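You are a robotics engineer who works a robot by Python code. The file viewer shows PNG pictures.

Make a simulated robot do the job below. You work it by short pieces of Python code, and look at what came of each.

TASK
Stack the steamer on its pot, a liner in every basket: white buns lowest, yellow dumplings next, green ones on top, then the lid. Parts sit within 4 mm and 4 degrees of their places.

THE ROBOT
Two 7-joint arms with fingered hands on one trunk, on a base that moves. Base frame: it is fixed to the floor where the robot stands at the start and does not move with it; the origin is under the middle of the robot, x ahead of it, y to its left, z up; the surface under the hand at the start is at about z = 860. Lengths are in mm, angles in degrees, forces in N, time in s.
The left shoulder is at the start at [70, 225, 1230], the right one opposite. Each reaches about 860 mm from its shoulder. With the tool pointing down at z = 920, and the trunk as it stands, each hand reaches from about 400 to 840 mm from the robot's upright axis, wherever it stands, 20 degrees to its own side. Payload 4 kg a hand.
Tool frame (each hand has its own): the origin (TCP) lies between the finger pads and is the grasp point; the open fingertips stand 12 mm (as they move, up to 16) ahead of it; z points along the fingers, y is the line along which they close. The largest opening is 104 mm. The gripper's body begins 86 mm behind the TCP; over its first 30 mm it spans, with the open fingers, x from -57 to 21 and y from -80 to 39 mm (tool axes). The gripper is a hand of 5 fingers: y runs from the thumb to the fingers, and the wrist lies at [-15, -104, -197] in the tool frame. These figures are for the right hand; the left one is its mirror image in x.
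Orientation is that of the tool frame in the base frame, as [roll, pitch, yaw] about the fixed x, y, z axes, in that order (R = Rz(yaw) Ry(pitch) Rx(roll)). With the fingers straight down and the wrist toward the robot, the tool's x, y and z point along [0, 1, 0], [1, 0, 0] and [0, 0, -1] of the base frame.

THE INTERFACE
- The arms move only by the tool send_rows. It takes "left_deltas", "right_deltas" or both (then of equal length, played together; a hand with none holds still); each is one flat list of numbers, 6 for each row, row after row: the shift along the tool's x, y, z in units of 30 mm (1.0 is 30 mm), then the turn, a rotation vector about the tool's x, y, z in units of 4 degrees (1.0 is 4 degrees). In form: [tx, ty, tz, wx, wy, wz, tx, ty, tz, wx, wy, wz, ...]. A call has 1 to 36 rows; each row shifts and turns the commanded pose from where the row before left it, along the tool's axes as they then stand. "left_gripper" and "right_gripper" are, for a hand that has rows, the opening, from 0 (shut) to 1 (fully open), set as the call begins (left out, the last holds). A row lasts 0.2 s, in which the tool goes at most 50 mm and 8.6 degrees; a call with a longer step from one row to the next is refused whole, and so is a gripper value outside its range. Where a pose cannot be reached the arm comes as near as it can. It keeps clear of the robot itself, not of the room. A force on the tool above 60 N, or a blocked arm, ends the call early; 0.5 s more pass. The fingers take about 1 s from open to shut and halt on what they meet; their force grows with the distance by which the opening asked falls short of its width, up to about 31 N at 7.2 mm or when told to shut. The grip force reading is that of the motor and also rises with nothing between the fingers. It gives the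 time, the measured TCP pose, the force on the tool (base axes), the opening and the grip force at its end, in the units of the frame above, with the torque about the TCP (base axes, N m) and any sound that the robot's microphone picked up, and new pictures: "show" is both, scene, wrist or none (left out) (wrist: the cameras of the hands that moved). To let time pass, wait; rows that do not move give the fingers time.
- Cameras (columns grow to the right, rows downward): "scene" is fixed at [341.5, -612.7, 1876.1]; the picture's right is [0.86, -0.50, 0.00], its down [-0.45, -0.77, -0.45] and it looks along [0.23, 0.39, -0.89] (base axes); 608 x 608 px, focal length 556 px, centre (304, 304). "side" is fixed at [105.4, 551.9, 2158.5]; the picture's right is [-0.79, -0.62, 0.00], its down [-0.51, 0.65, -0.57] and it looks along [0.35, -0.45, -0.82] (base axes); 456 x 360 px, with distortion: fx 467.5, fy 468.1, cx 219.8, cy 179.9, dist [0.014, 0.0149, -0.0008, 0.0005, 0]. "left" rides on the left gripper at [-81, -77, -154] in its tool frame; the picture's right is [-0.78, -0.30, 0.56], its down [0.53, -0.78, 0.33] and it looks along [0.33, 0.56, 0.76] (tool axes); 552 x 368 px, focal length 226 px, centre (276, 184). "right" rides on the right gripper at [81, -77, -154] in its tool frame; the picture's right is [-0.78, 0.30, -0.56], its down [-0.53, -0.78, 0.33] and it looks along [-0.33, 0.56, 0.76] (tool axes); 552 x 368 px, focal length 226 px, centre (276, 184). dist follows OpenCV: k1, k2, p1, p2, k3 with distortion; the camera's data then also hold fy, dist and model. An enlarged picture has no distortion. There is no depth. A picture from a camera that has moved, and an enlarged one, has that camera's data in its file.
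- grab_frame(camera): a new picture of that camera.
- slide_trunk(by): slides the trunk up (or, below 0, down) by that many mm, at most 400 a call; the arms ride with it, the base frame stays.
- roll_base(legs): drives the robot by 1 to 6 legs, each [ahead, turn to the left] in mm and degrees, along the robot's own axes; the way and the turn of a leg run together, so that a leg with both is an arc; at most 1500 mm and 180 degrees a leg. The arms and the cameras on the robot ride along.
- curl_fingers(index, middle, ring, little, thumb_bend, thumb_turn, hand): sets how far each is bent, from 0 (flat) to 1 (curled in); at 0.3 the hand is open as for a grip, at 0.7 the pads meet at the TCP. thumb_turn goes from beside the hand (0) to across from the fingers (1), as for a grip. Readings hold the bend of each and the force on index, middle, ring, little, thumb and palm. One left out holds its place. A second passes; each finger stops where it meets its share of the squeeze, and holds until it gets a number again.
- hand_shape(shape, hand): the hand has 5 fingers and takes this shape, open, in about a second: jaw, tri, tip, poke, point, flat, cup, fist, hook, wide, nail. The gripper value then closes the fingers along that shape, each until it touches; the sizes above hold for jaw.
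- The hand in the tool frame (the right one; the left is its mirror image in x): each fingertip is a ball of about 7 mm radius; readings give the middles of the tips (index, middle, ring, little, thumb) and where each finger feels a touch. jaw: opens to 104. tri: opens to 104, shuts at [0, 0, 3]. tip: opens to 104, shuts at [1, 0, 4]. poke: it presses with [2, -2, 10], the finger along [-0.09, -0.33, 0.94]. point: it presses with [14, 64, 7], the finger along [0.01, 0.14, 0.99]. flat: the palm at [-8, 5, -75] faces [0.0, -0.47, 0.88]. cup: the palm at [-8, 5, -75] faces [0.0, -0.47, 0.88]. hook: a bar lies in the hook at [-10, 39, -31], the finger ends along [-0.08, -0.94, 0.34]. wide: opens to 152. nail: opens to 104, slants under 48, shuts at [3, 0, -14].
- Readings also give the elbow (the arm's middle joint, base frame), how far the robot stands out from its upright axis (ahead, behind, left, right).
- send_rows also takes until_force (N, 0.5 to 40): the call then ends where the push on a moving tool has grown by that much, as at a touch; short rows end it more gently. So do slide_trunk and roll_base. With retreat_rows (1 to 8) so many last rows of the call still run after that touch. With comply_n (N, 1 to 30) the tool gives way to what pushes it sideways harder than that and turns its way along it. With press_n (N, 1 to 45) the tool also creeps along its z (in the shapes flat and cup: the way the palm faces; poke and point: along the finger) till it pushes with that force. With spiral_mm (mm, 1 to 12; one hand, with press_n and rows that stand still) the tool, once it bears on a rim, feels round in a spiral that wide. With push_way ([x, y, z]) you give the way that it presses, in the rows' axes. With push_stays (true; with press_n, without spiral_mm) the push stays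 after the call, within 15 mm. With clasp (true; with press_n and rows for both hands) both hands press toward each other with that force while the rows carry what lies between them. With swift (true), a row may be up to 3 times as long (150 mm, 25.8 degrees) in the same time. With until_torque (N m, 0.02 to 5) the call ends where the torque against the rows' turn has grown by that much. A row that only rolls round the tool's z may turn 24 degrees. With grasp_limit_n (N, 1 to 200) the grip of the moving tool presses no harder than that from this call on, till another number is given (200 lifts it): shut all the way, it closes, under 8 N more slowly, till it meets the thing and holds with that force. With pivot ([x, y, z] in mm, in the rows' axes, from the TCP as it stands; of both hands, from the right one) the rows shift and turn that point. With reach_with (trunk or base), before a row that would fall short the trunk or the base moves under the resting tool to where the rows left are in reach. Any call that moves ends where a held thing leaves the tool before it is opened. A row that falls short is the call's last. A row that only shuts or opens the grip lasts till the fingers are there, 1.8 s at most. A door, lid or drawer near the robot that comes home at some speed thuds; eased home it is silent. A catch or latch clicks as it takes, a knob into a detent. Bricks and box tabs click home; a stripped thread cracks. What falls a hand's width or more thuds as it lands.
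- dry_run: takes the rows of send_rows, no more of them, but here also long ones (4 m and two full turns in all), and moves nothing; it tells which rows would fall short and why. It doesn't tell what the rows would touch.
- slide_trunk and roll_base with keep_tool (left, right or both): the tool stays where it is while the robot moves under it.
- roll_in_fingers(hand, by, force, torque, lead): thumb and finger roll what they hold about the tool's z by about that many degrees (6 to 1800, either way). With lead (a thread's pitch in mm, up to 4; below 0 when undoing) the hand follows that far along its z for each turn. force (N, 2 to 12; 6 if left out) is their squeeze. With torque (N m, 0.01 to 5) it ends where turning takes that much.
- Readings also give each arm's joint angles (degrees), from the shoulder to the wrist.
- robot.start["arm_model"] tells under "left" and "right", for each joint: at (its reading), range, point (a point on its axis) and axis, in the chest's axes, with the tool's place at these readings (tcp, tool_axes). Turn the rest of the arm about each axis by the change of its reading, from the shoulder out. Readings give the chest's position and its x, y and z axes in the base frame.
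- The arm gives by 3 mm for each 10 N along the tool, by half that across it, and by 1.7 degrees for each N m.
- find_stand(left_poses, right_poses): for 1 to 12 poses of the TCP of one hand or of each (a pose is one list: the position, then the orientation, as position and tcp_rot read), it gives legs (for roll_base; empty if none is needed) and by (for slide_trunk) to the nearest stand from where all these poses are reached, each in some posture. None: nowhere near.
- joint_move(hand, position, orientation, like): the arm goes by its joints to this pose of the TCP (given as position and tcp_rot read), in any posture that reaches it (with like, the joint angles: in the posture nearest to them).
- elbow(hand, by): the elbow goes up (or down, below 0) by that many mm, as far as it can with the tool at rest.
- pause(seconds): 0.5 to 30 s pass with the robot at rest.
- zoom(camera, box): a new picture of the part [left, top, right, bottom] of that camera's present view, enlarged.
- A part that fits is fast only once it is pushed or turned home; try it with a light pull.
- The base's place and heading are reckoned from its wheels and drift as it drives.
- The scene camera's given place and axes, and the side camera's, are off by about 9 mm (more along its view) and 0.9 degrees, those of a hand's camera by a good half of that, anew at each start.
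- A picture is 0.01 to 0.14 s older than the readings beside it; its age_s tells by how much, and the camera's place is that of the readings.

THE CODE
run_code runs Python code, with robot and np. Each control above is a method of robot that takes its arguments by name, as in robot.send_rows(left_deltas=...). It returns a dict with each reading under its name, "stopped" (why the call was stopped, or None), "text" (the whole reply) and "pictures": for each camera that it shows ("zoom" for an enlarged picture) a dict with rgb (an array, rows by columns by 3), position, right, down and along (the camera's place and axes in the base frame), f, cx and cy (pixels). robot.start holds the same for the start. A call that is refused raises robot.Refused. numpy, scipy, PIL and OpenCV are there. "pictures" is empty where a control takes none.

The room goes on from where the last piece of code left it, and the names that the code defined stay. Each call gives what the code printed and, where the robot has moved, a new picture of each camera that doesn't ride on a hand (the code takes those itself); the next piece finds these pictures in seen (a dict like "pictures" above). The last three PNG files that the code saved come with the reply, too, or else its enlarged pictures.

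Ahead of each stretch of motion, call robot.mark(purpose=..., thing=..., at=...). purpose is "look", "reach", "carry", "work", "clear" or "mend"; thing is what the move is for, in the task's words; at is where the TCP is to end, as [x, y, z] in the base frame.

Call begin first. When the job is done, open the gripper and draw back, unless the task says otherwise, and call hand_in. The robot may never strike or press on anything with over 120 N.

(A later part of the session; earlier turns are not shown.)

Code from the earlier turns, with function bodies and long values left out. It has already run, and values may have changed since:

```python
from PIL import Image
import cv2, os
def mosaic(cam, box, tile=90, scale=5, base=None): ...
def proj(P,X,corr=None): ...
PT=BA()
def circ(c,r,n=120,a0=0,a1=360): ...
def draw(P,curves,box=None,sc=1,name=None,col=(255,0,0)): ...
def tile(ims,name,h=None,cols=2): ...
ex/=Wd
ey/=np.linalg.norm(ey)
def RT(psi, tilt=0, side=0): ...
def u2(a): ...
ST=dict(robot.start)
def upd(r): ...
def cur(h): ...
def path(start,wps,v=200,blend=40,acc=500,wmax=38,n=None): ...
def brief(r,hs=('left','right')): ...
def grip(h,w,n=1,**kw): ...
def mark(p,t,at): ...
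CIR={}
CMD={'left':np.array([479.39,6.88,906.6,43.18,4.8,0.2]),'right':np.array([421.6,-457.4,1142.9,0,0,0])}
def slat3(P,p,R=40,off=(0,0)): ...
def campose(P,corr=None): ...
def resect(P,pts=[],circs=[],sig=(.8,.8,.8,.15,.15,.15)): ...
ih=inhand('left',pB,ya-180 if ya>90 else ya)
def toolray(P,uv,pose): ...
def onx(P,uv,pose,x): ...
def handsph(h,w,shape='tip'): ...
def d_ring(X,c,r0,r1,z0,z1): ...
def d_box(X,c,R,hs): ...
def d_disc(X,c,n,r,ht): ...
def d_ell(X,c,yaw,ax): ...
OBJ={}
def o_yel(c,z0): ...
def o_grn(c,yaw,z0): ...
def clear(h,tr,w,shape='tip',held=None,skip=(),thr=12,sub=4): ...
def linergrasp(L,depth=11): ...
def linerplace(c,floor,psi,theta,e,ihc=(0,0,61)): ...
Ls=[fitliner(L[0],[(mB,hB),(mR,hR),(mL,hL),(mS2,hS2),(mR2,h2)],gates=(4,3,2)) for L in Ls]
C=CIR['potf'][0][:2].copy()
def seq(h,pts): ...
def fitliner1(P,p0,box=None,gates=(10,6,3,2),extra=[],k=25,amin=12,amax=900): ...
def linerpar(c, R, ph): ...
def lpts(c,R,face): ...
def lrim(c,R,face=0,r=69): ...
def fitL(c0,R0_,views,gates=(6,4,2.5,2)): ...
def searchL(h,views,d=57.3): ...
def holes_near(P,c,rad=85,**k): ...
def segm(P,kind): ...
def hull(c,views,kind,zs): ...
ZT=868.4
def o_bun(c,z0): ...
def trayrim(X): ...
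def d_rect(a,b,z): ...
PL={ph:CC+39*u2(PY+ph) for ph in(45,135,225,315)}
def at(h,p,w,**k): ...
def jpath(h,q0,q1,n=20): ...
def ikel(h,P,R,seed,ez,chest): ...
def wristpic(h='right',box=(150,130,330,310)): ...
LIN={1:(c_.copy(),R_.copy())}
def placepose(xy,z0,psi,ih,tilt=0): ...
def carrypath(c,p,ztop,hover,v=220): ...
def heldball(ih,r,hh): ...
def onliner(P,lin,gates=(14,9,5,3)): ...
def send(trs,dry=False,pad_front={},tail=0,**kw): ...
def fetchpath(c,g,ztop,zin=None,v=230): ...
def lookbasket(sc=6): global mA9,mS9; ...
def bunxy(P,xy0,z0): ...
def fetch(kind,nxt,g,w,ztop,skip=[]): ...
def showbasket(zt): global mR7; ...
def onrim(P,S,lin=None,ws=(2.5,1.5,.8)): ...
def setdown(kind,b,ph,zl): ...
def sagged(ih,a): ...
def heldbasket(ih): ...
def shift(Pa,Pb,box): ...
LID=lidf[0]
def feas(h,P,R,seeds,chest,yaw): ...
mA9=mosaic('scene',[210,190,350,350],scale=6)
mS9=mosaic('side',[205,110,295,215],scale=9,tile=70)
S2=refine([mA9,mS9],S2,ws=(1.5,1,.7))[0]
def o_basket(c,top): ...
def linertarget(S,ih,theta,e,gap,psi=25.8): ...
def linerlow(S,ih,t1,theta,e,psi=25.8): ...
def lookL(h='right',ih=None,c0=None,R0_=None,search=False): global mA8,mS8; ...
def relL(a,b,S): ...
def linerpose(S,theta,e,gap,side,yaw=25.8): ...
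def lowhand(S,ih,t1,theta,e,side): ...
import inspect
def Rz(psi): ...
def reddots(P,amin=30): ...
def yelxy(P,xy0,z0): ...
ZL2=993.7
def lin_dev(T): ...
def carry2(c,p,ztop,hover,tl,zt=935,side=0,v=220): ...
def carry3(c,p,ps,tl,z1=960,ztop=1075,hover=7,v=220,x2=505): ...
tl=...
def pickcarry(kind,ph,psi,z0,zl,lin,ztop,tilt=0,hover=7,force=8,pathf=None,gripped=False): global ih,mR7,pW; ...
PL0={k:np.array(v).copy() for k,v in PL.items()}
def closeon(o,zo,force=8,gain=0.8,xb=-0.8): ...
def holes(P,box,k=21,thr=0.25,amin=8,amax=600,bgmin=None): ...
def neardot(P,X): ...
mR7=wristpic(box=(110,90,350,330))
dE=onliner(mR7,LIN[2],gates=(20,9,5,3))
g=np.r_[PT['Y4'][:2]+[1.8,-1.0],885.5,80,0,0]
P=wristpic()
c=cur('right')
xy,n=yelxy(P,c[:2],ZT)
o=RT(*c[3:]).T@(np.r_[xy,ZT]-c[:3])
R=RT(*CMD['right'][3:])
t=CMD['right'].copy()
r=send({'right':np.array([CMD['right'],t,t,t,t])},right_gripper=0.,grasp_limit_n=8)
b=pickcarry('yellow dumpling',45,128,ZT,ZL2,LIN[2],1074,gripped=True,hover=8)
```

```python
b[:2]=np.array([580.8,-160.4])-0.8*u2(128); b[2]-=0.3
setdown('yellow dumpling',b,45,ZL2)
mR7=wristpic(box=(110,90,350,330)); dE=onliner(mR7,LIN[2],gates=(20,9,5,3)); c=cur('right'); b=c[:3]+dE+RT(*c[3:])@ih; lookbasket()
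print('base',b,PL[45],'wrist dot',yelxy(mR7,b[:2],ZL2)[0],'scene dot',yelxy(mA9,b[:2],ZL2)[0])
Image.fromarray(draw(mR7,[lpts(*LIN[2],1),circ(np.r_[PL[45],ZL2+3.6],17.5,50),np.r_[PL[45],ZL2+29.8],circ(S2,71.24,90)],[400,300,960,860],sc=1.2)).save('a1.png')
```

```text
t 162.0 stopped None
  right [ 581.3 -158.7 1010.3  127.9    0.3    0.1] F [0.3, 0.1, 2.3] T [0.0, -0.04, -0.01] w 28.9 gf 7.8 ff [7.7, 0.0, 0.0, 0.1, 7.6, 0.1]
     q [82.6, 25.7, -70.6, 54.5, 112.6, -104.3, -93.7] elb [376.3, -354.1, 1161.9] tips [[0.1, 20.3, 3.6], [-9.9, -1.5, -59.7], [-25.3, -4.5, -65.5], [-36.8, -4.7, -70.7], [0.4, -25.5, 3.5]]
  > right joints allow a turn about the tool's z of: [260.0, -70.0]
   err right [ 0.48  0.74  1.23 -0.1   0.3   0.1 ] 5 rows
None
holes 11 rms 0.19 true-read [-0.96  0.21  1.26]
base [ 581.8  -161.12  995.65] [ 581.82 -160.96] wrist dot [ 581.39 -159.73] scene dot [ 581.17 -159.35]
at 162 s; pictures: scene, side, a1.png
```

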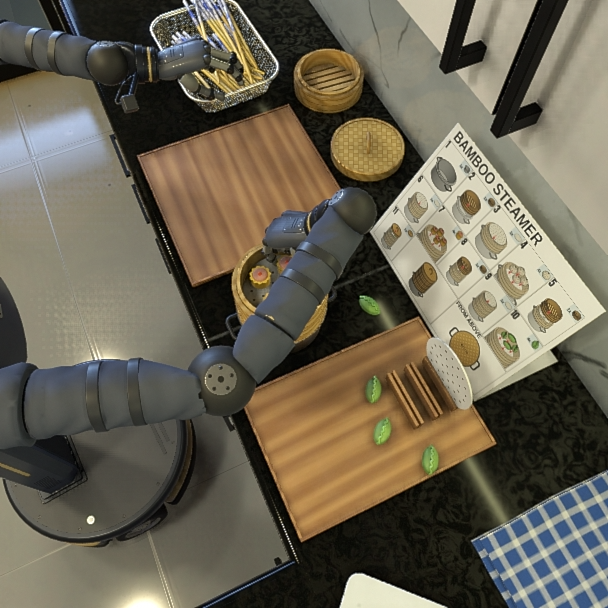

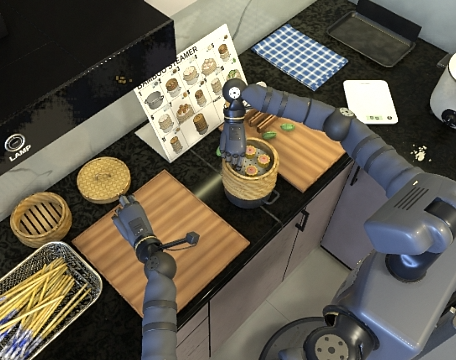

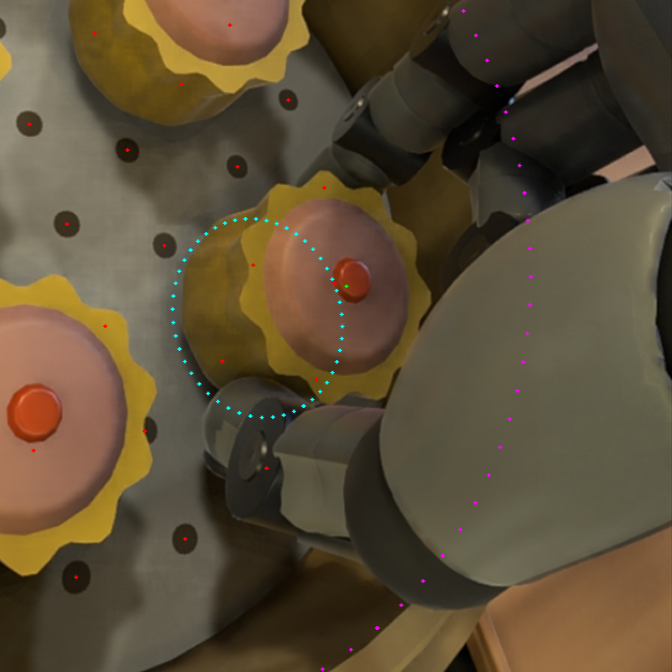

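```python
print(Ls[2][0], linergrasp(Ls[2][0],10.5), CIR['B3'][0], LID, ST['chest position'], ST.get('robot x, y, heading'))
B3=CIR['B3'][0]
gL3=linergrasp(Ls[2][0],10.5)
LP={'B3pick':np.r_[B3[:2]-77*u2(-10),897,-10,9,0],'B3up':np.r_[B3[:2]-90*u2(-10),1010,-10,9,0],'B3over':np.r_[C[:2]-77*u2(-4),1095,-4,10,0],'B3place':np.r_[C[:2]-77*u2(-4),1059,-4,10,0],
    'lidpick':np.r_[LID[:2],905,-32.4,20,0],'lidover':np.r_[C[:2],1150,-94.2,20,0],'lidplace':np.r_[C[:2],1112,-94.2,20,0]}
def lpose(hd,S): return np.r_[S[:2]-42*u2(hd),S[2]+26,hd,58,0]
S3=np.r_[C[:2],1076.8]
RP={'L3pick':gL3,'L3up':gL3+[0,0,200,0,0,0],'L3p26':lpose(25.8,S3),'L3r26':lpose(25.8,S3)-np.r_[36*u2(25.8),0,0,0,0],'L3p86':lpose(85.8,S3),'L3r86':lpose(85.8,S3)-np.r_[36*u2(85.8),0,0,0,0],'L3h86':np.r_[C[:2]-30*u2(85.8),1190,85.8,40,0],
    'G0':np.r_[717,-254,871,105,0,0],'G1':np.r_[622,-408,878,55,0,0],'G2':np.r_[592,-481,878,42,0,0],'G3':np.r_[636,-567,878,58,0,0]}
for ph,psi in [(135,40.8),(315,40.8),(225,130.8),(45,130.8)]:
    RP['g%d'%ph]=np.r_[PL0[ph],1050,psi,0,0]; RP['gu%d'%ph]=np.r_[PL0[ph],1115,psi,0,0]
sL=[np.array(s,float) for s in ([81,61,-82,109,21,-30,68],[60,20,-60,40,60,-50,20],[90,30,-80,90,100,-80,-40],[80,60,-60,120,60,-60,40])]
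sR=[np.array(s,float) for s in ([81,61,-82,109,21,-30,68],[60,40,-60,70,110,-90,-80],[60,50,-50,110,70,-70,0],[40,76,-62,139,-33,-46,110],[70,50,-70,90,120,-60,-40])]
def stand(x,y,yaw,z):
    chs=np.array([x,y,z]); o=[]
    for h,D,sd in (('left',LP,sL),('right',RP,sR)):
        for k,p in D.items():
            mg,q,el=feas(h,p[:3],RT(*p[3:]),sd,chs,yaw); o.append((k,round(mg)))
    return o
for st in [(115,-12,-10,1194),(115,-12,-10,1230),(115,-12,-10,1160),(100,20,0,1194),(120,0,0,1194),(120,30,-10,1194)]:
    print(st,stand(*st))
```

```text
[ 739.59 -461.6   938.09   -5.74    1.41  120.08   18.15] [ 742.58 -461.9   999.53   -5.74   -1.41    0.  ] [972.98 321.41 914.84  71.24] [939.96  92.9  884.92  86.18] [-0.1, 0.4, 1195.6] [-3.2, -1.2, -0.1]
(115, -12, -10, 1194) [('B3pick', 54), ('B3up', 63), ('B3over', 17), ('B3place', 16), ('lidpick', 46), ('lidover', 41), ('lidplace', 39), ('L3pick', 57), ('L3up', 38), ('L3p26', -80), ('L3r26', -126), ('L3p86', 33), ('L3r86', 30), ('L3h86', 34), ('G0', 21), ('G1', 54), ('G2', 59), ('G3', 31), ('g135', 16), ('gu135', 19), ('g315', 27), ('gu315', 31), ('g225', 19), ('gu225', 14), ('g45', 17), ('gu45', 13)]
(115, -12, -10, 1230) [('B3pick', 50), ('B3up', 63), ('B3over', 16), ('B3place', 15), ('lidpick', 41), ('lidover', 39), ('lidplace', 38), ('L3pick', 59), ('L3up', 41), ('L3p26', -46), ('L3r26', -84), ('L3p86', 32), ('L3r86', 29), ('L3h86', 35), ('G0', -2), ('G1', 56), ('G2', 59), ('G3', 24), ('g135', 15), ('gu135', 17), ('g315', 27), ('gu315', 28), ('g225', 21), ('gu225', 17), ('g45', 19), ('gu45', 15)]
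(115, -12, -10, 1160) [('B3pick', 56), ('B3up', 62), ('B3over', 19), ('B3place', 17), ('lidpick', 49), ('lidover', 44), ('lidplace', 41), ('L3pick', 54), ('L3up', 35), ('L3p26', -101), ('L3r26', -153), ('L3p86', 34), ('L3r86', 30), ('L3h86', 34), ('G0', 21), ('G1', 51), ('G2', 56), ('G3', 30), ('g135', 17), ('gu135', 22), ('g315', 29), ('gu315', 33), ('g225', 16), ('gu225', 11), ('g45', 15), ('gu45', 10)]
(100, 20, 0, 1194) [('B3pick', 33), ('B3up', 47), ('B3over', 6), ('B3place', 5), ('lidpick', -32), ('lidover', 30), ('lidplace', 31), ('L3pick', 58), ('L3up', 35), ('L3p26', -999), ('L3r26', -999), ('L3p86', 29), ('L3r86', 25), ('L3h86', 31), ('G0', 23), ('G1', 52), ('G2', 52), ('G3', 20), ('g135', 11), ('gu135', 15), ('g315', 24), ('gu315', 27), ('g225', 17), ('gu225', 12), ('g45', 17), ('gu45', 12)]
(120, 0, 0, 1194) [('B3pick', 42), ('B3up', 54), ('B3over', 8), ('B3place', 6), ('lidpick', 22), ('lidover', 34), ('lidplace', 35), ('L3pick', 57), ('L3up', 34), ('L3p26', -999), ('L3r26', -999), ('L3p86', 31), ('L3r86', 27), ('L3h86', 33), ('G0', 27), ('G1', 56), ('G2', 48), ('G3', 35), ('g135', 7), ('gu135', 11), ('g315', 19), ('gu315', 22), ('g225', 19), ('gu225', 14), ('g45', 19), ('gu45', 14)]
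(120, 30, -10, 1194) [('B3pick', 60), ('B3up', 64), ('B3over', 11), ('B3place', 10), ('lidpick', 47), ('lidover', 43), ('lidplace', 44), ('L3pick', 58), ('L3up', 38), ('L3p26', -51), ('L3r26', -999), ('L3p86', 29), ('L3r86', 24), ('L3h86', 31), ('G0', 15), ('G1', 50), ('G2', 55), ('G3', -11), ('g135', 15), ('gu135', 19), ('g315', 28), ('gu315', 31), ('g225', 16), ('gu225', 12), ('g45', 16), ('gu45', 11)]
at 162 s; pictures: none, as the robot has not moved
```

```python
def topview(P,c,z,R=90,s=4):
    g=(np.arange(-R*s,R*s)+.5)/s; U,V=np.meshgrid(g,g)   # up = +x, left = +y
    X=np.stack([c[0]-V,c[1]-U,np.full(U.shape,z)],-1).reshape(-1,3); q=proj(P,X).reshape(len(g),len(g),2).astype(np.float32)-0.5
    return cv2.remap(P['rgb'],q[...,0],q[...,1],cv2.INTER_CUBIC)
mB3=mosaic('scene',[285,40,375,125],scale=6); mSB3=mosaic('side',[0,180,90,260],scale=6,tile=60)
tile([topview(mB3,B3,B3[2]-40.5),topview(mSB3,B3,B3[2]-40.5)],'a1.png')
p3=np.r_[B3[:3],0,0]; print(slat3(mB3,p3,R=30,off=(20,25)),slat3(mSB3,p3,R=30,off=(30,0)))
```

```text
170.25 170.25
at 162 s; pictures: a1.png
```

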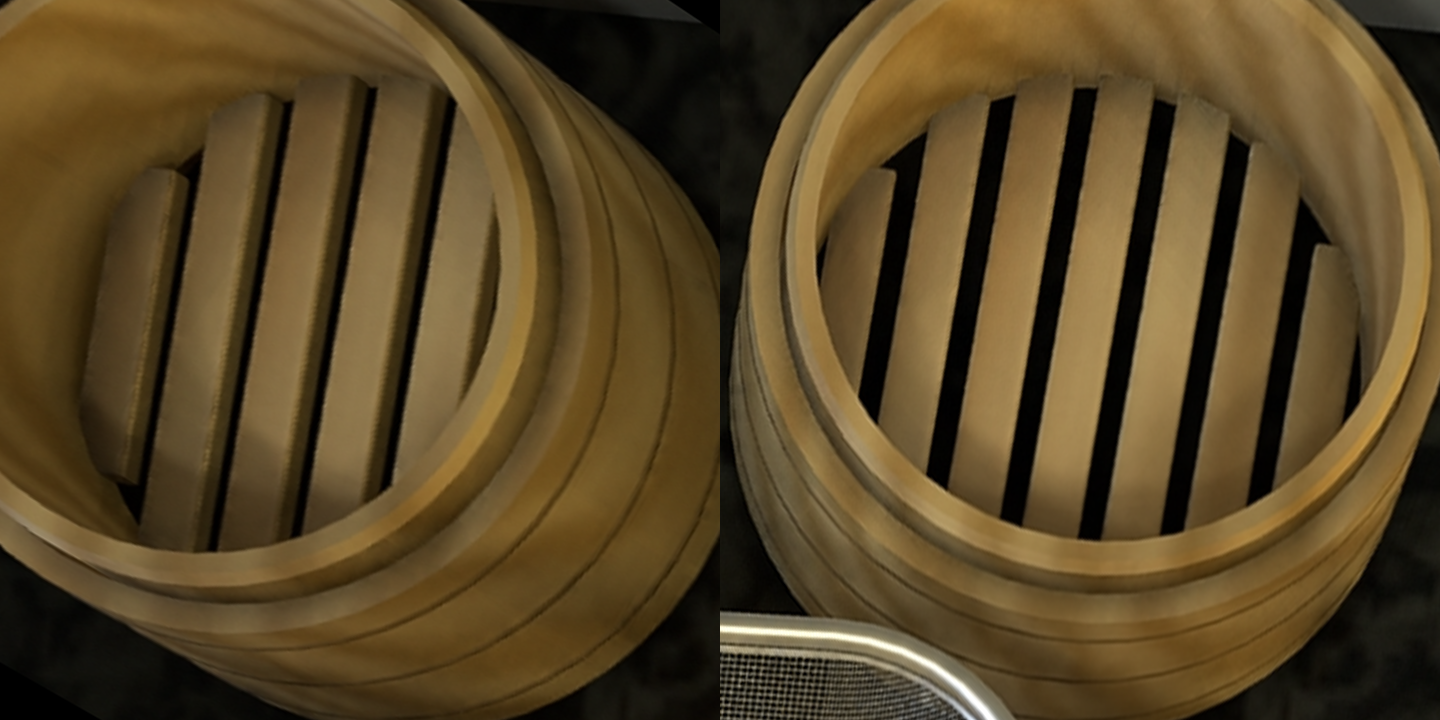

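```python
mG=mosaic('scene',[345,280,455,490],scale=6)
OBJ['y45']=o_yel(np.r_[PL[45]],ZL2)
b0=np.array([-3.2,-1.2,-0.1]); b1=np.array([115,-12,-10.])
def before(p): 
    q=np.array(p,float); q[:2]=b0[:2]+Rz(b0[2]-b1[2])[:2,:2]@(q[:2]-b1[:2]); q[3]+=b0[2]-b1[2]; return q
def after(p):
    q=np.array(p,float); q[:2]=b1[:2]+Rz(b1[2]-b0[2])[:2,:2]@(q[:2]-b0[:2]); q[3]+=b1[2]-b0[2]; return q
wR=before(gL3+[-12,0,70,0,6,0]); print(wR, after(CMD['left']))
c=CMD['right']
tr=path(c,[np.r_[c[:2],1068,c[3:]],wR],v=[140,230],blend=[20,0],acc=420)
clear('right',tr,46,thr=15,skip=['table'])
# the sweep of both hands during the drive
sw=np.array([wR+(after(wR)-wR)*s for s in np.linspace(0,1,8)]); clear('right',sw,16,thr=40,skip=['table'])
sw=np.array([CMD['left']+(after(CMD['left'])-CMD['left'])*s for s in np.linspace(0,1,8)]); clear('left',sw,40,shape='tri',thr=40,skip=['table'])
d=send({'right':tr},dry=True)
if 'every row' in d['text']:
    mark('clear','yellow dumpling',tr[3]); grip('right',46)
    mark('reach','liner',wR); r=send({'right':tr})
    lookbasket()
    for ph in (135,315,225,45): print(ph,yelxy(mA9,PL[ph],ZL2)[0]-PL0[ph],yelxy(mS9,PL[ph],ZL2)[0]-PL0[ph])
    tile([mA9['rgb'][100:800,50:800],mS9['rgb'][100:800,50:800]],'a1.png')
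```

```text
[ 680.57 -338.57 1069.53    4.16    4.59    0.  ] [ 802.92   72.18 1100.    -29.9    42.      0.  ]
clear right : S2~index 4.8@0.0/19; y135~index 10.2@0.0/19; y315~thumb 9.8@0.0/19; y45~thumb 2.2@0.0/19
clear right : ok
clear left : ok
19 rows: every row is in reach
t 163.7 stopped None
  right [ 580.6 -159.3 1008.9  127.9    0.3    0.2] F [0.0, 0.2, -0.7] T [0.01, -0.01, 0.01] w 44.7 gf 0.1 ff [0.0, 0.0, 0.1, 0.1, 0.1, 0.0]
     q [82.5, 25.8, -70.6, 54.4, 112.6, -104.3, -93.7] elb [374.1, -348.3, 1162.0] tips [[0.0, 30.2, 3.9], [-9.2, -3.6, -48.0], [-25.4, -7.6, -56.0], [-36.7, -7.0, -62.6], [-0.2, -31.2, 3.6]]
  > right joints allow a turn about the tool's z of: [260.0, -70.0]
t 167.9 stopped None
  right [ 681.2  -339.7  1067.8     4.31    4.9    -0.1 ] F [-0.3, 0.0, 0.7] T [-0.03, 0.02, 0.01] w 44.6 gf 0.0 ff [0.0, 0.0, 0.0, 0.0, 0.1, 0.0]
     q [88.2, 53.8, -76.2, 80.5, 70.6, -63.3, 24.2] elb [279.2, -479.9, 1193.2] tips [[0.0, 30.2, 3.9], [-9.1, -4.4, -47.6], [-25.4, -7.6, -56.0], [-36.7, -7.0, -62.6], [-0.2, -31.2, 3.6]]
  > right joints allow a turn about the tool's z of: [120.0, -70.0]
   err right [ 0.63 -1.13 -1.73  0.14  0.31 -0.1 ] 19 rows
135 [1.89 0.69] [1.78 0.97]
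315 [-0.7   1.11] [-0.68  1.29]
225 [ 1.23 -1.99] [ 1.18 -1.75]
45 [0.46 1.34] [0.36 1.59]
at 168 s; pictures: scene, side, a1.png
```

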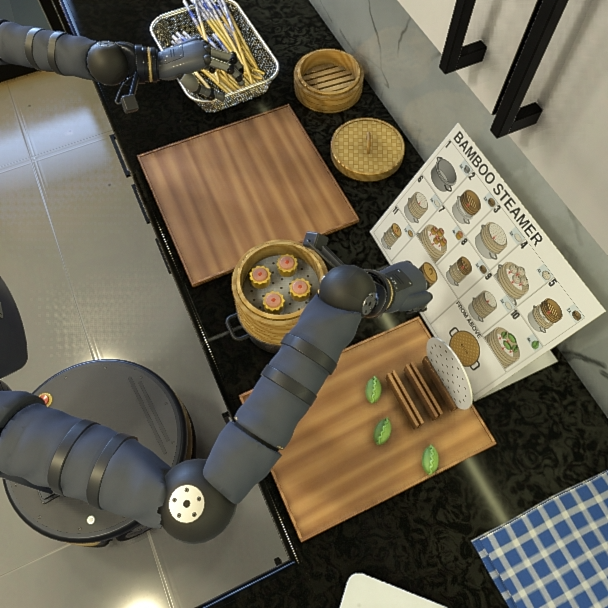

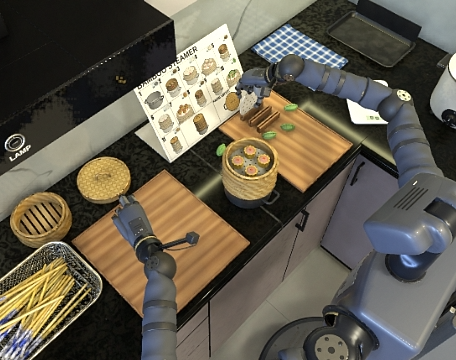

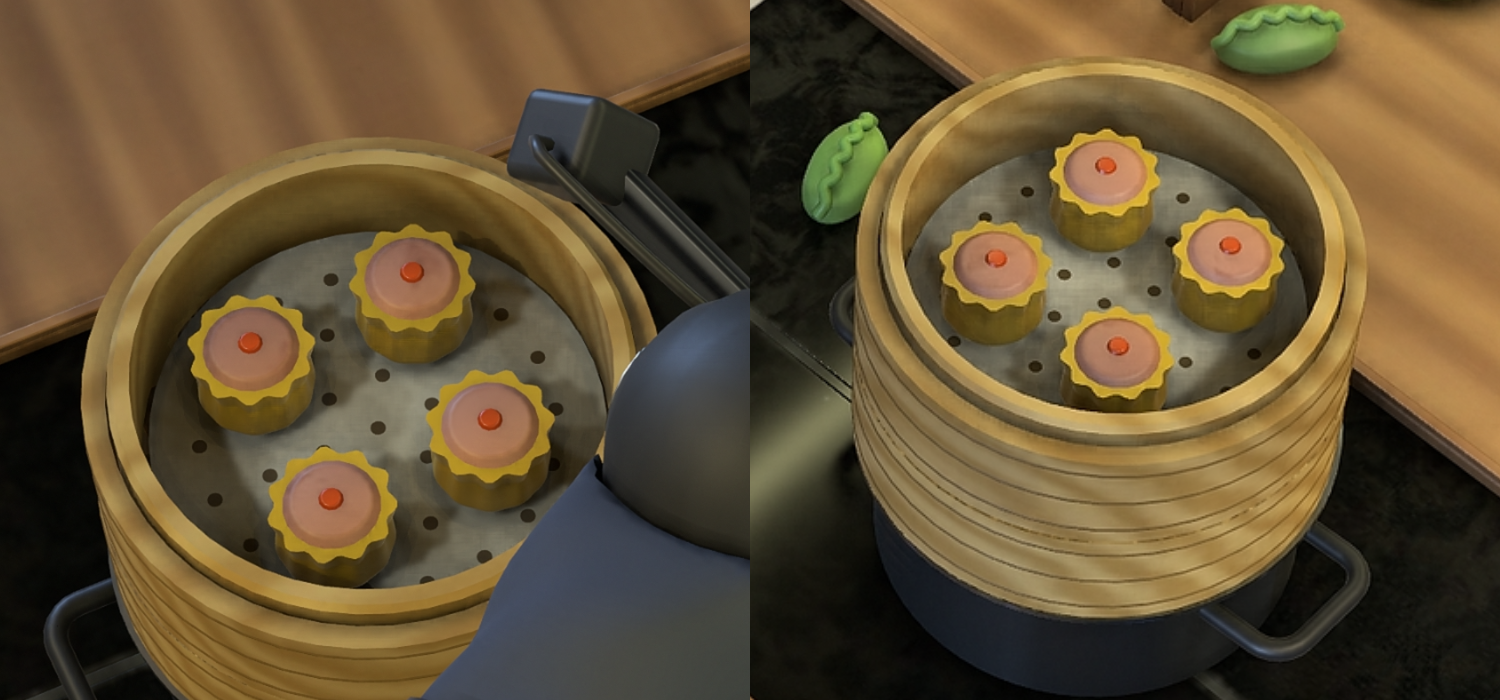

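```python
mGS=mosaic('side',[205,95,310,165],scale=9,tile=55)
mR10=mosaic('right',[0,0,552,368],scale=3,tile=130); mL10=mosaic('left',[0,0,552,368],scale=3,tile=130)
mark('reach','basket',LP['B3pick'])
r=upd(robot.roll_base(legs=[[119,-10]])); print(r['stopped'],r['robot x, y, heading'],r['chest position']); brief(r,['left','right'])
mR11=mosaic('right',[0,0,552,368],scale=3,tile=130); mL11=mosaic('left',[0,0,552,368],scale=3,tile=130)
Image.fromarray(mR11['rgb']).save('a1.png'); Image.fromarray(mL11['rgb']).save('a2.png')
```

```text
None [117.2, -12.3, -10.1] [117.6, -8.4, 1197.8]
t 169.7 stopped None
  left [ 801.5   71.7 1101.3  -30.1   42.    -0. ] F [-0.4, 0.5, 0.6] T [0.0, 0.0, 0.0] w 40.6 gf 0.0 ff [0.0, 0.1, 0.0, 0.1, 0.0, 0.1]
     q [80.4, 60.8, -81.7, 109.2, 20.3, -30.5, 67.6] elb [452.1, 443.8, 1171.9] tips [[-8.9, 28.1, 3.8], [7.8, 26.3, 4.4], [24.8, -7.2, -55.6], [35.8, -8.0, -61.6], [0.0, -27.8, 2.6]]
  right [ 729.2  -462.7  1068.2    -6.31    4.8     0.1 ] F [0.2, -0.2, 0.3] T [0.0, -0.03, 0.01] w 44.6 gf 0.0 ff [0.0, 0.0, 0.0, 0.1, 0.0, 0.1]
     q [88.5, 53.9, -77.3, 80.6, 70.7, -62.7, 24.9] elb [310.0, -530.5, 1196.9] tips [[0.0, 30.2, 3.9], [-9.1, -4.4, -47.6], [-25.4, -7.6, -56.0], [-36.7, -7.0, -62.6], [-0.2, -31.2, 3.6]]
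at 170 s; pictures: scene, side, a1.png, a2.png
```

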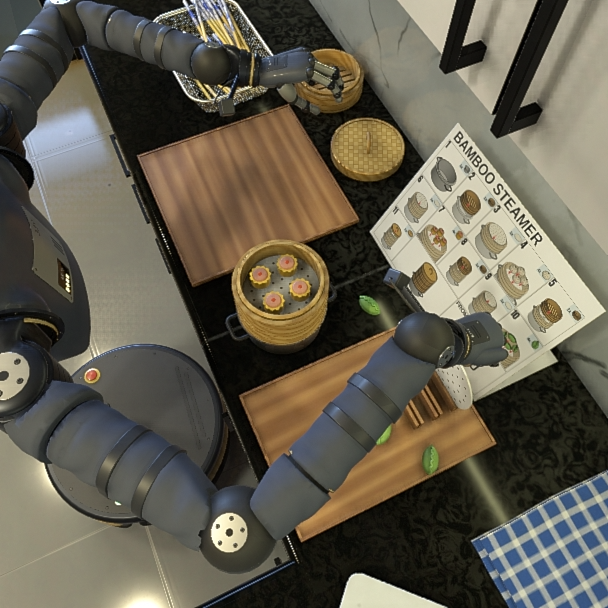

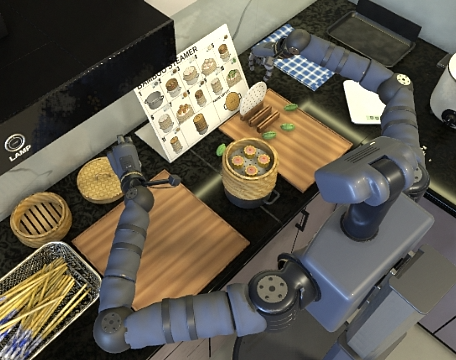

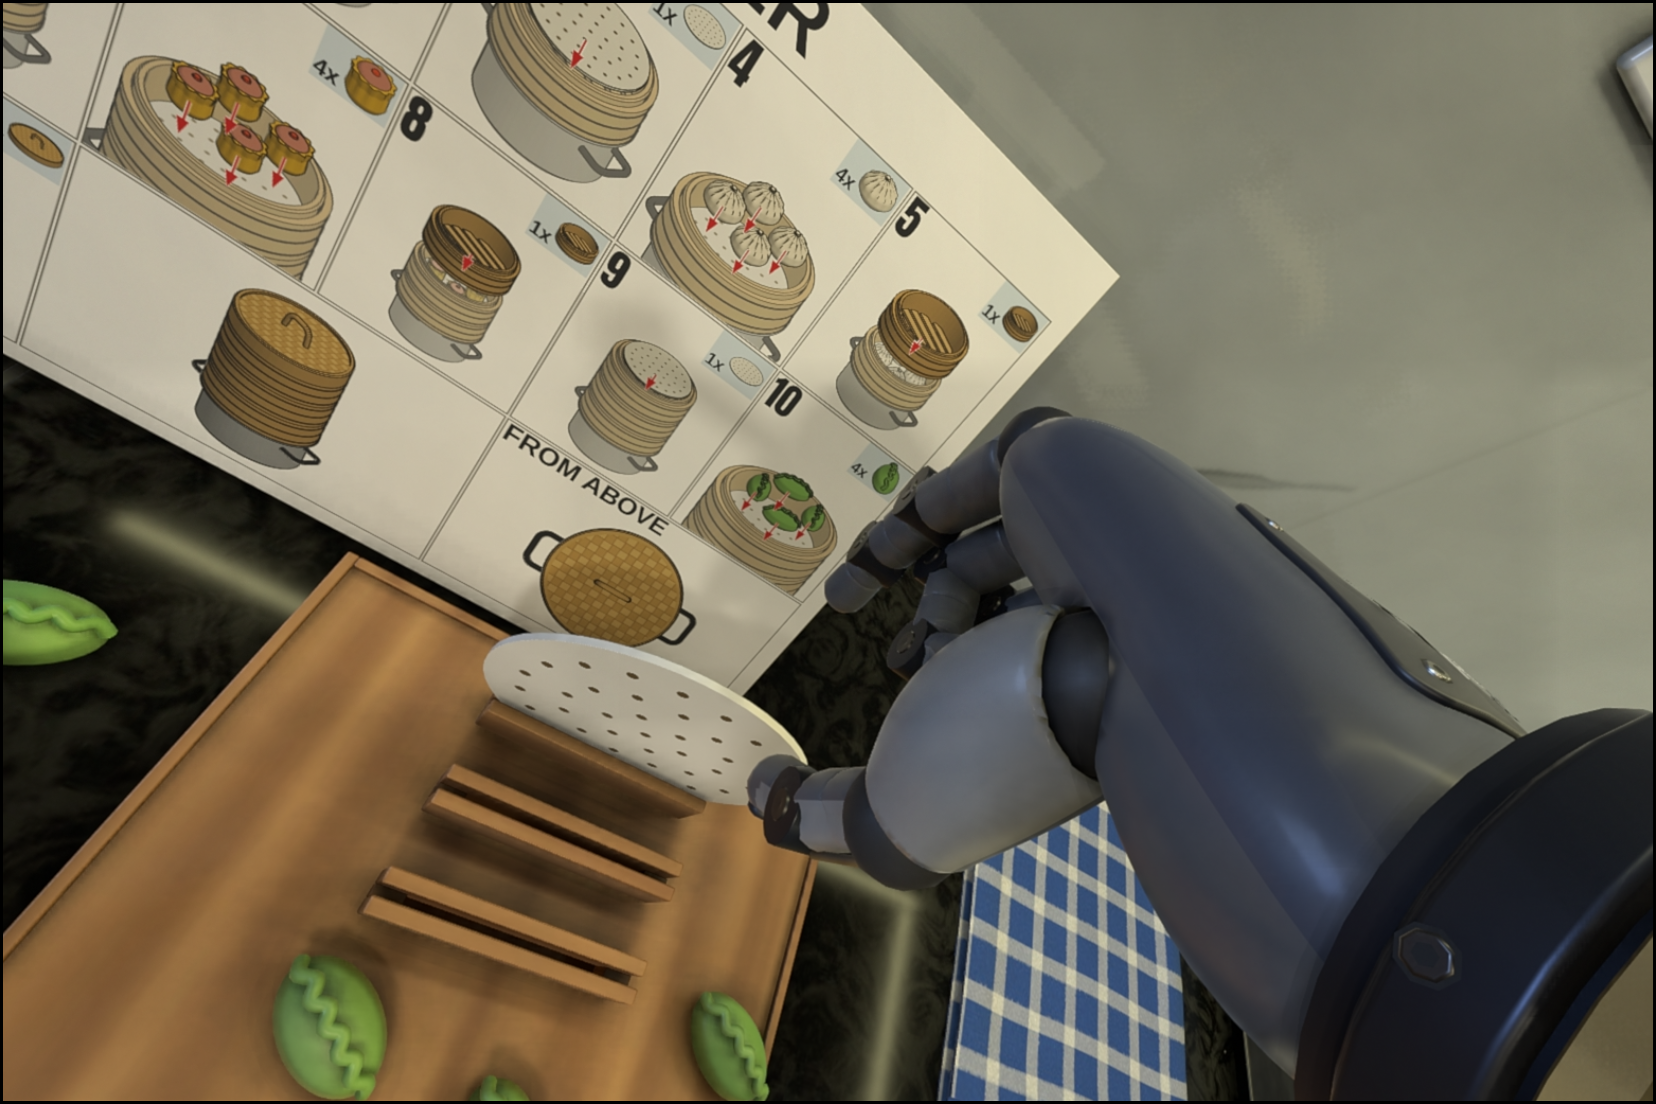

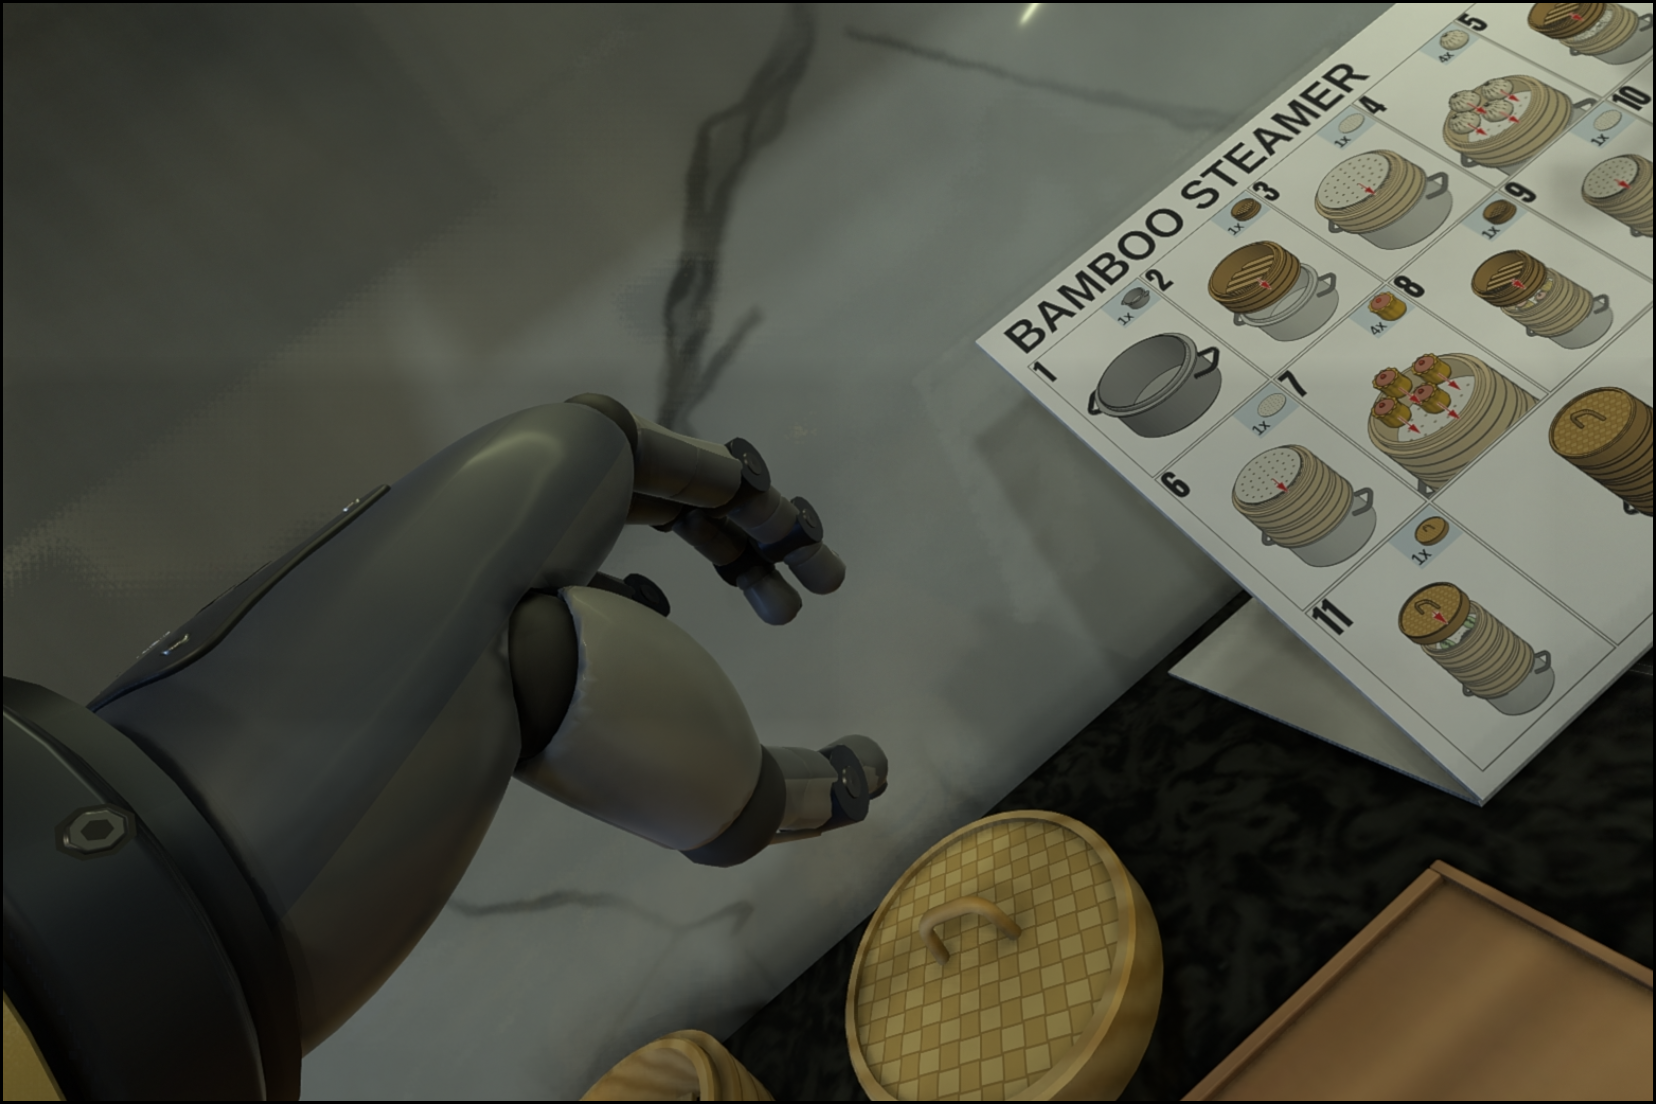

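```python
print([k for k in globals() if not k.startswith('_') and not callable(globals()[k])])
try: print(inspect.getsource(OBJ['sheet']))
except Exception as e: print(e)
print({k:PT[k] for k in PT})
tile([cv2.resize(mR10['rgb'],(828,552)),cv2.resize(mL10['rgb'],(828,552))],'a1.png')
```

```text
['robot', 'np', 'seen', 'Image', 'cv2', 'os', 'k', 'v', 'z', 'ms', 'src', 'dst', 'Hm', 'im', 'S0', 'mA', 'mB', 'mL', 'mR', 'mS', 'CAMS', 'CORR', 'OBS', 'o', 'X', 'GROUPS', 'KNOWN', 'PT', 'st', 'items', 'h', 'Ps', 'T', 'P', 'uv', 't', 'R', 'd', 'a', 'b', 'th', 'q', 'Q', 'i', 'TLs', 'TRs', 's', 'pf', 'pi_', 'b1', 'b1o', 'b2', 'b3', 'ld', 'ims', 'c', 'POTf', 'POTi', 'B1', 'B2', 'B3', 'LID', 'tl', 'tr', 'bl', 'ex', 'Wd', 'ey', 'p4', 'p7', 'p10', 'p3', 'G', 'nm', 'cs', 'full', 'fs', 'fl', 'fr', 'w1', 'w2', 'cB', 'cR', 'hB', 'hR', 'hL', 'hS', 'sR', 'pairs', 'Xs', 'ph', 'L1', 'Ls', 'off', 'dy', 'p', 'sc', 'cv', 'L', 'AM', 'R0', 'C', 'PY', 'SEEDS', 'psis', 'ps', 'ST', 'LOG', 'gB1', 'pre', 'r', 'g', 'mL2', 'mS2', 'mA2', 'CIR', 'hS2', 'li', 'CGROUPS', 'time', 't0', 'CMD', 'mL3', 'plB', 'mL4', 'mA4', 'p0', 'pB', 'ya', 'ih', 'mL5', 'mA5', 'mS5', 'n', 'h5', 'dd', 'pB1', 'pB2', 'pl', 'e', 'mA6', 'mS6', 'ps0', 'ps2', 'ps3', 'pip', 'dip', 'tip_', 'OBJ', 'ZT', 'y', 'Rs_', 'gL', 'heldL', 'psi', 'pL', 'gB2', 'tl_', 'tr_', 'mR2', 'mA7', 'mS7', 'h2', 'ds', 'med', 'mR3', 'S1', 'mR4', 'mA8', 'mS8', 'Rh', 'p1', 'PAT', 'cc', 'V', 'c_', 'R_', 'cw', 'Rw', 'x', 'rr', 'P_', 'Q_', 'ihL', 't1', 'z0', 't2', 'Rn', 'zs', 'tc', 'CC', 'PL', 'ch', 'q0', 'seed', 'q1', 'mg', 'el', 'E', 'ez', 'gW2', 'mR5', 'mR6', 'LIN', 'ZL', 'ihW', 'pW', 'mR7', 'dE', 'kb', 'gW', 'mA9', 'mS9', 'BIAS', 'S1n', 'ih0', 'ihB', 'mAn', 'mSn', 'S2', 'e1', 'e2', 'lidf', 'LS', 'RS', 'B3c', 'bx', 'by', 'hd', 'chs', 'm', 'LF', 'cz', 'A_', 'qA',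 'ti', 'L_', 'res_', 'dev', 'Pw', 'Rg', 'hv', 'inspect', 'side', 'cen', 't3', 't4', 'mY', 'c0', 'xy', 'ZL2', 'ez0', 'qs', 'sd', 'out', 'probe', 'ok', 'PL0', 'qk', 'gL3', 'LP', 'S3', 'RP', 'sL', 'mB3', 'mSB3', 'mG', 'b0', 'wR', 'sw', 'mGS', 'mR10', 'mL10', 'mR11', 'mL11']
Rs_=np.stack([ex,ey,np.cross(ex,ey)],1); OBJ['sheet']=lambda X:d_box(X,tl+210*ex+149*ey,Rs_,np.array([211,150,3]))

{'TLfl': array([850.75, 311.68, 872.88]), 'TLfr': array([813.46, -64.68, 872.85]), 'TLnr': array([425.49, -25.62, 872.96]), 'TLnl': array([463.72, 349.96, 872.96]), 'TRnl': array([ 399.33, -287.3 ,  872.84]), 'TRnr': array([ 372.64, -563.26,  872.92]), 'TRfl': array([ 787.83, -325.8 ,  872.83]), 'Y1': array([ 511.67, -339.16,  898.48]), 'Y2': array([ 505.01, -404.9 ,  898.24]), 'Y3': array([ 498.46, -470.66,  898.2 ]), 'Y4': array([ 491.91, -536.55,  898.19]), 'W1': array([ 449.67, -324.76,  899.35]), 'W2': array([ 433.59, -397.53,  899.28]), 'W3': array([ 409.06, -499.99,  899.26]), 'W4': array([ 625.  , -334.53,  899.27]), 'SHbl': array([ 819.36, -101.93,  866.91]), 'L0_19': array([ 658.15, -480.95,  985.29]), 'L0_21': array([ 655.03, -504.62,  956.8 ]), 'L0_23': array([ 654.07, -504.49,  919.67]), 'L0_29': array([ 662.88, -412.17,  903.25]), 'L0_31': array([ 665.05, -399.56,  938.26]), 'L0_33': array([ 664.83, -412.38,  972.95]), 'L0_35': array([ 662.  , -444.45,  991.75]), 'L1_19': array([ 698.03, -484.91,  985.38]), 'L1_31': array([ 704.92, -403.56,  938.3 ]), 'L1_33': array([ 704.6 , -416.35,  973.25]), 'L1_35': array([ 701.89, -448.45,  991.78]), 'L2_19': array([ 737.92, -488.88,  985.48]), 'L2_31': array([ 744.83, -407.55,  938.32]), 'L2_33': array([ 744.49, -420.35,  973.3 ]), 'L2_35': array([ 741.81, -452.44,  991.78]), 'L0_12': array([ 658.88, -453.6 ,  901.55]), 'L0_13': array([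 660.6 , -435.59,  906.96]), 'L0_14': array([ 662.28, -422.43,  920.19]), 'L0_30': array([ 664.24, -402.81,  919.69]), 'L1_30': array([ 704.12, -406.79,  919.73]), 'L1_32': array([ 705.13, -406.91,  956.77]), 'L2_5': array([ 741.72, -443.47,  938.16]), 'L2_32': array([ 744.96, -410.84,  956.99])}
at 170 s; pictures: a1.png
```

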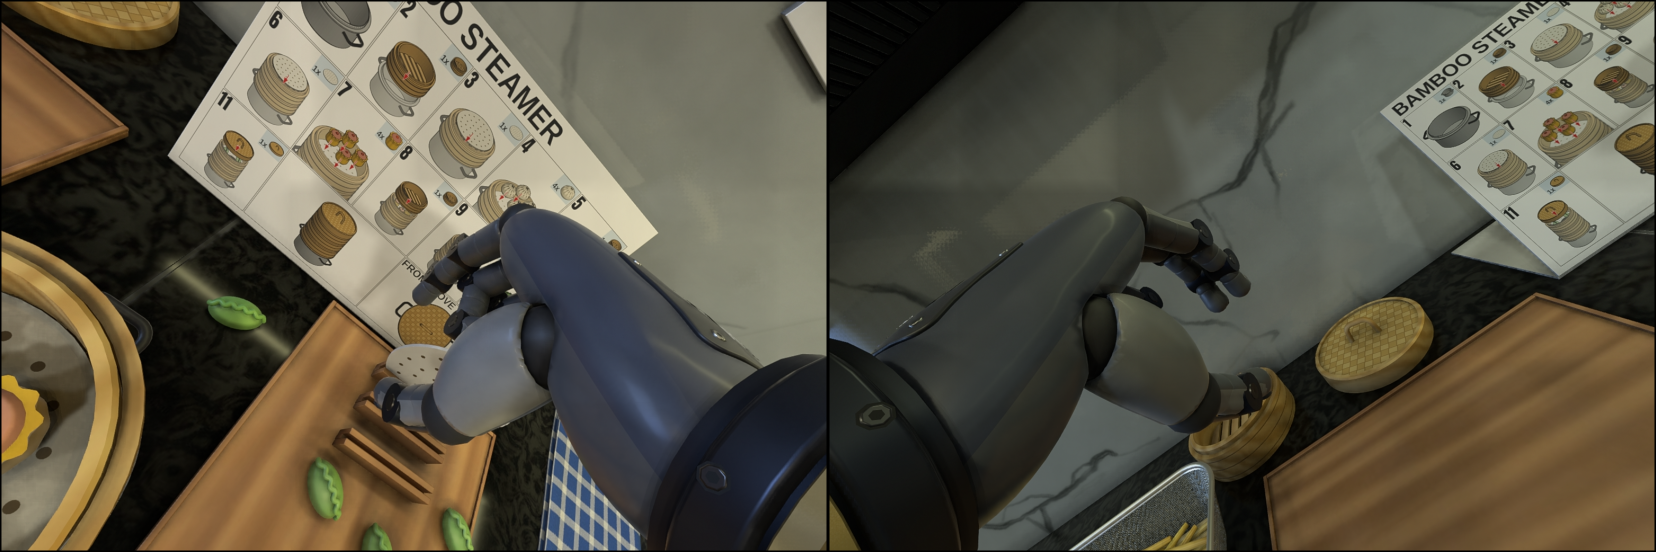

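```python
def sheetX(uv,pl=(0,0,0)):
    n=np.cross(ex,ey); uv=np.asarray(uv,float)
    return tl+uv[:,:1]*ex+uv[:,1:]*ey+(pl[0]+pl[1]*(uv[:,:1]-210)/210+pl[2]*(uv[:,1:]-149)/149)*n
def rect(P,s=2.5):
    U,V_=np.meshgrid((np.arange(int(420*s))+.5)/s,(np.arange(int(297*s))+.5)/s); q=proj(P,sheetX(np.c_[U.ravel(),V_.ravel()])).reshape(*U.shape,2).astype(np.float32)-.5
    g=cv2.cvtColor(cv2.remap(P['rgb'],q[...,0],q[...,1],cv2.INTER_CUBIC),cv2.COLOR_RGB2GRAY); return g
print(tl,ex,ey)
mSH=mosaic('scene',[365,115,608,400],scale=5)
VW={'A':mSH,'R0':mR10,'L0':mL10,'R1':mR11,'L1':mL11}; RI={k:rect(P) for k,P in VW.items()}
tile([cv2.cvtColor(cv2.resize(RI[k],None,fx=.6,fy=.6),cv2.COLOR_GRAY2RGB) for k in RI],'a1.png',cols=3)
pts=cv2.goodFeaturesToTrack(RI['A'],300,0.05,14)[:,0]; M={}
for k in ('R0','L0','R1','L1'):
    o=[]
    for p in pts:
        x,y=int(p[0]),int(p[1]); w=16; sr=32
        if x<w+sr or y<w+sr or x>RI['A'].shape[1]-w-sr-1 or y>RI['A'].shape[0]-w-sr-1: continue
        T_=RI['A'][y-w:y+w+1,x-w:x+w+1]; S_=RI[k][y-w-sr:y+w+sr+1,x-w-sr:x+w+sr+1]
        if S_.min()==0: continue
        cc=cv2.matchTemplate(cv2.GaussianBlur(S_,(0,0),1),cv2.GaussianBlur(T_,(0,0),1),cv2.TM_CCOEFF_NORMED); j,i=np.unravel_index(cc.argmax(),cc.shape)
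        if cc.max()<0.88 or min(i,j)<1 or max(i,j)>2*sr-1: continue
        dx=i+0.5*(cc[j,i-1]-cc[j,i+1])/(cc[j,i-1]-2*cc[j,i]+cc[j,i+1])-sr; dy=j+0.5*(cc[j-1,i]-cc[j+1,i])/(cc[j-1,i]-2*cc[j,i]+cc[j+1,i])-sr
        o.append([x+.5,y+.5,x+.5+dx,y+.5+dy])
    o=np.array(o)/2.5; H_,inl=cv2.findHomography(o[:,:2],o[:,2:],cv2.RANSAC,0.6); o=o[inl[:,0]>0]
    M[k]=(proj(mSH,sheetX(o[:,:2])),proj(VW[k],sheetX(o[:,2:]))); print(k,len(o),np.mean(o[:,2:]-o[:,:2],0))
```

```text
35 [-0.1  -0.99 -0.  ] [-0.5   0.05 -0.87]
Traceback (most recent call last):
  File "code117", line 11, in <module>
    pts=cv2.goodFeaturesToTrack(RI['A'],300,0.05,14)[:,0]; M={}
        ~~~~~~~~~~~~~~~~~~~~~~~~~~~~~~~~~~~~~~~~~~~~^^^^^
TypeError: 'NoneType' object is not subscriptable
at 170 s; pictures: a1.png
```

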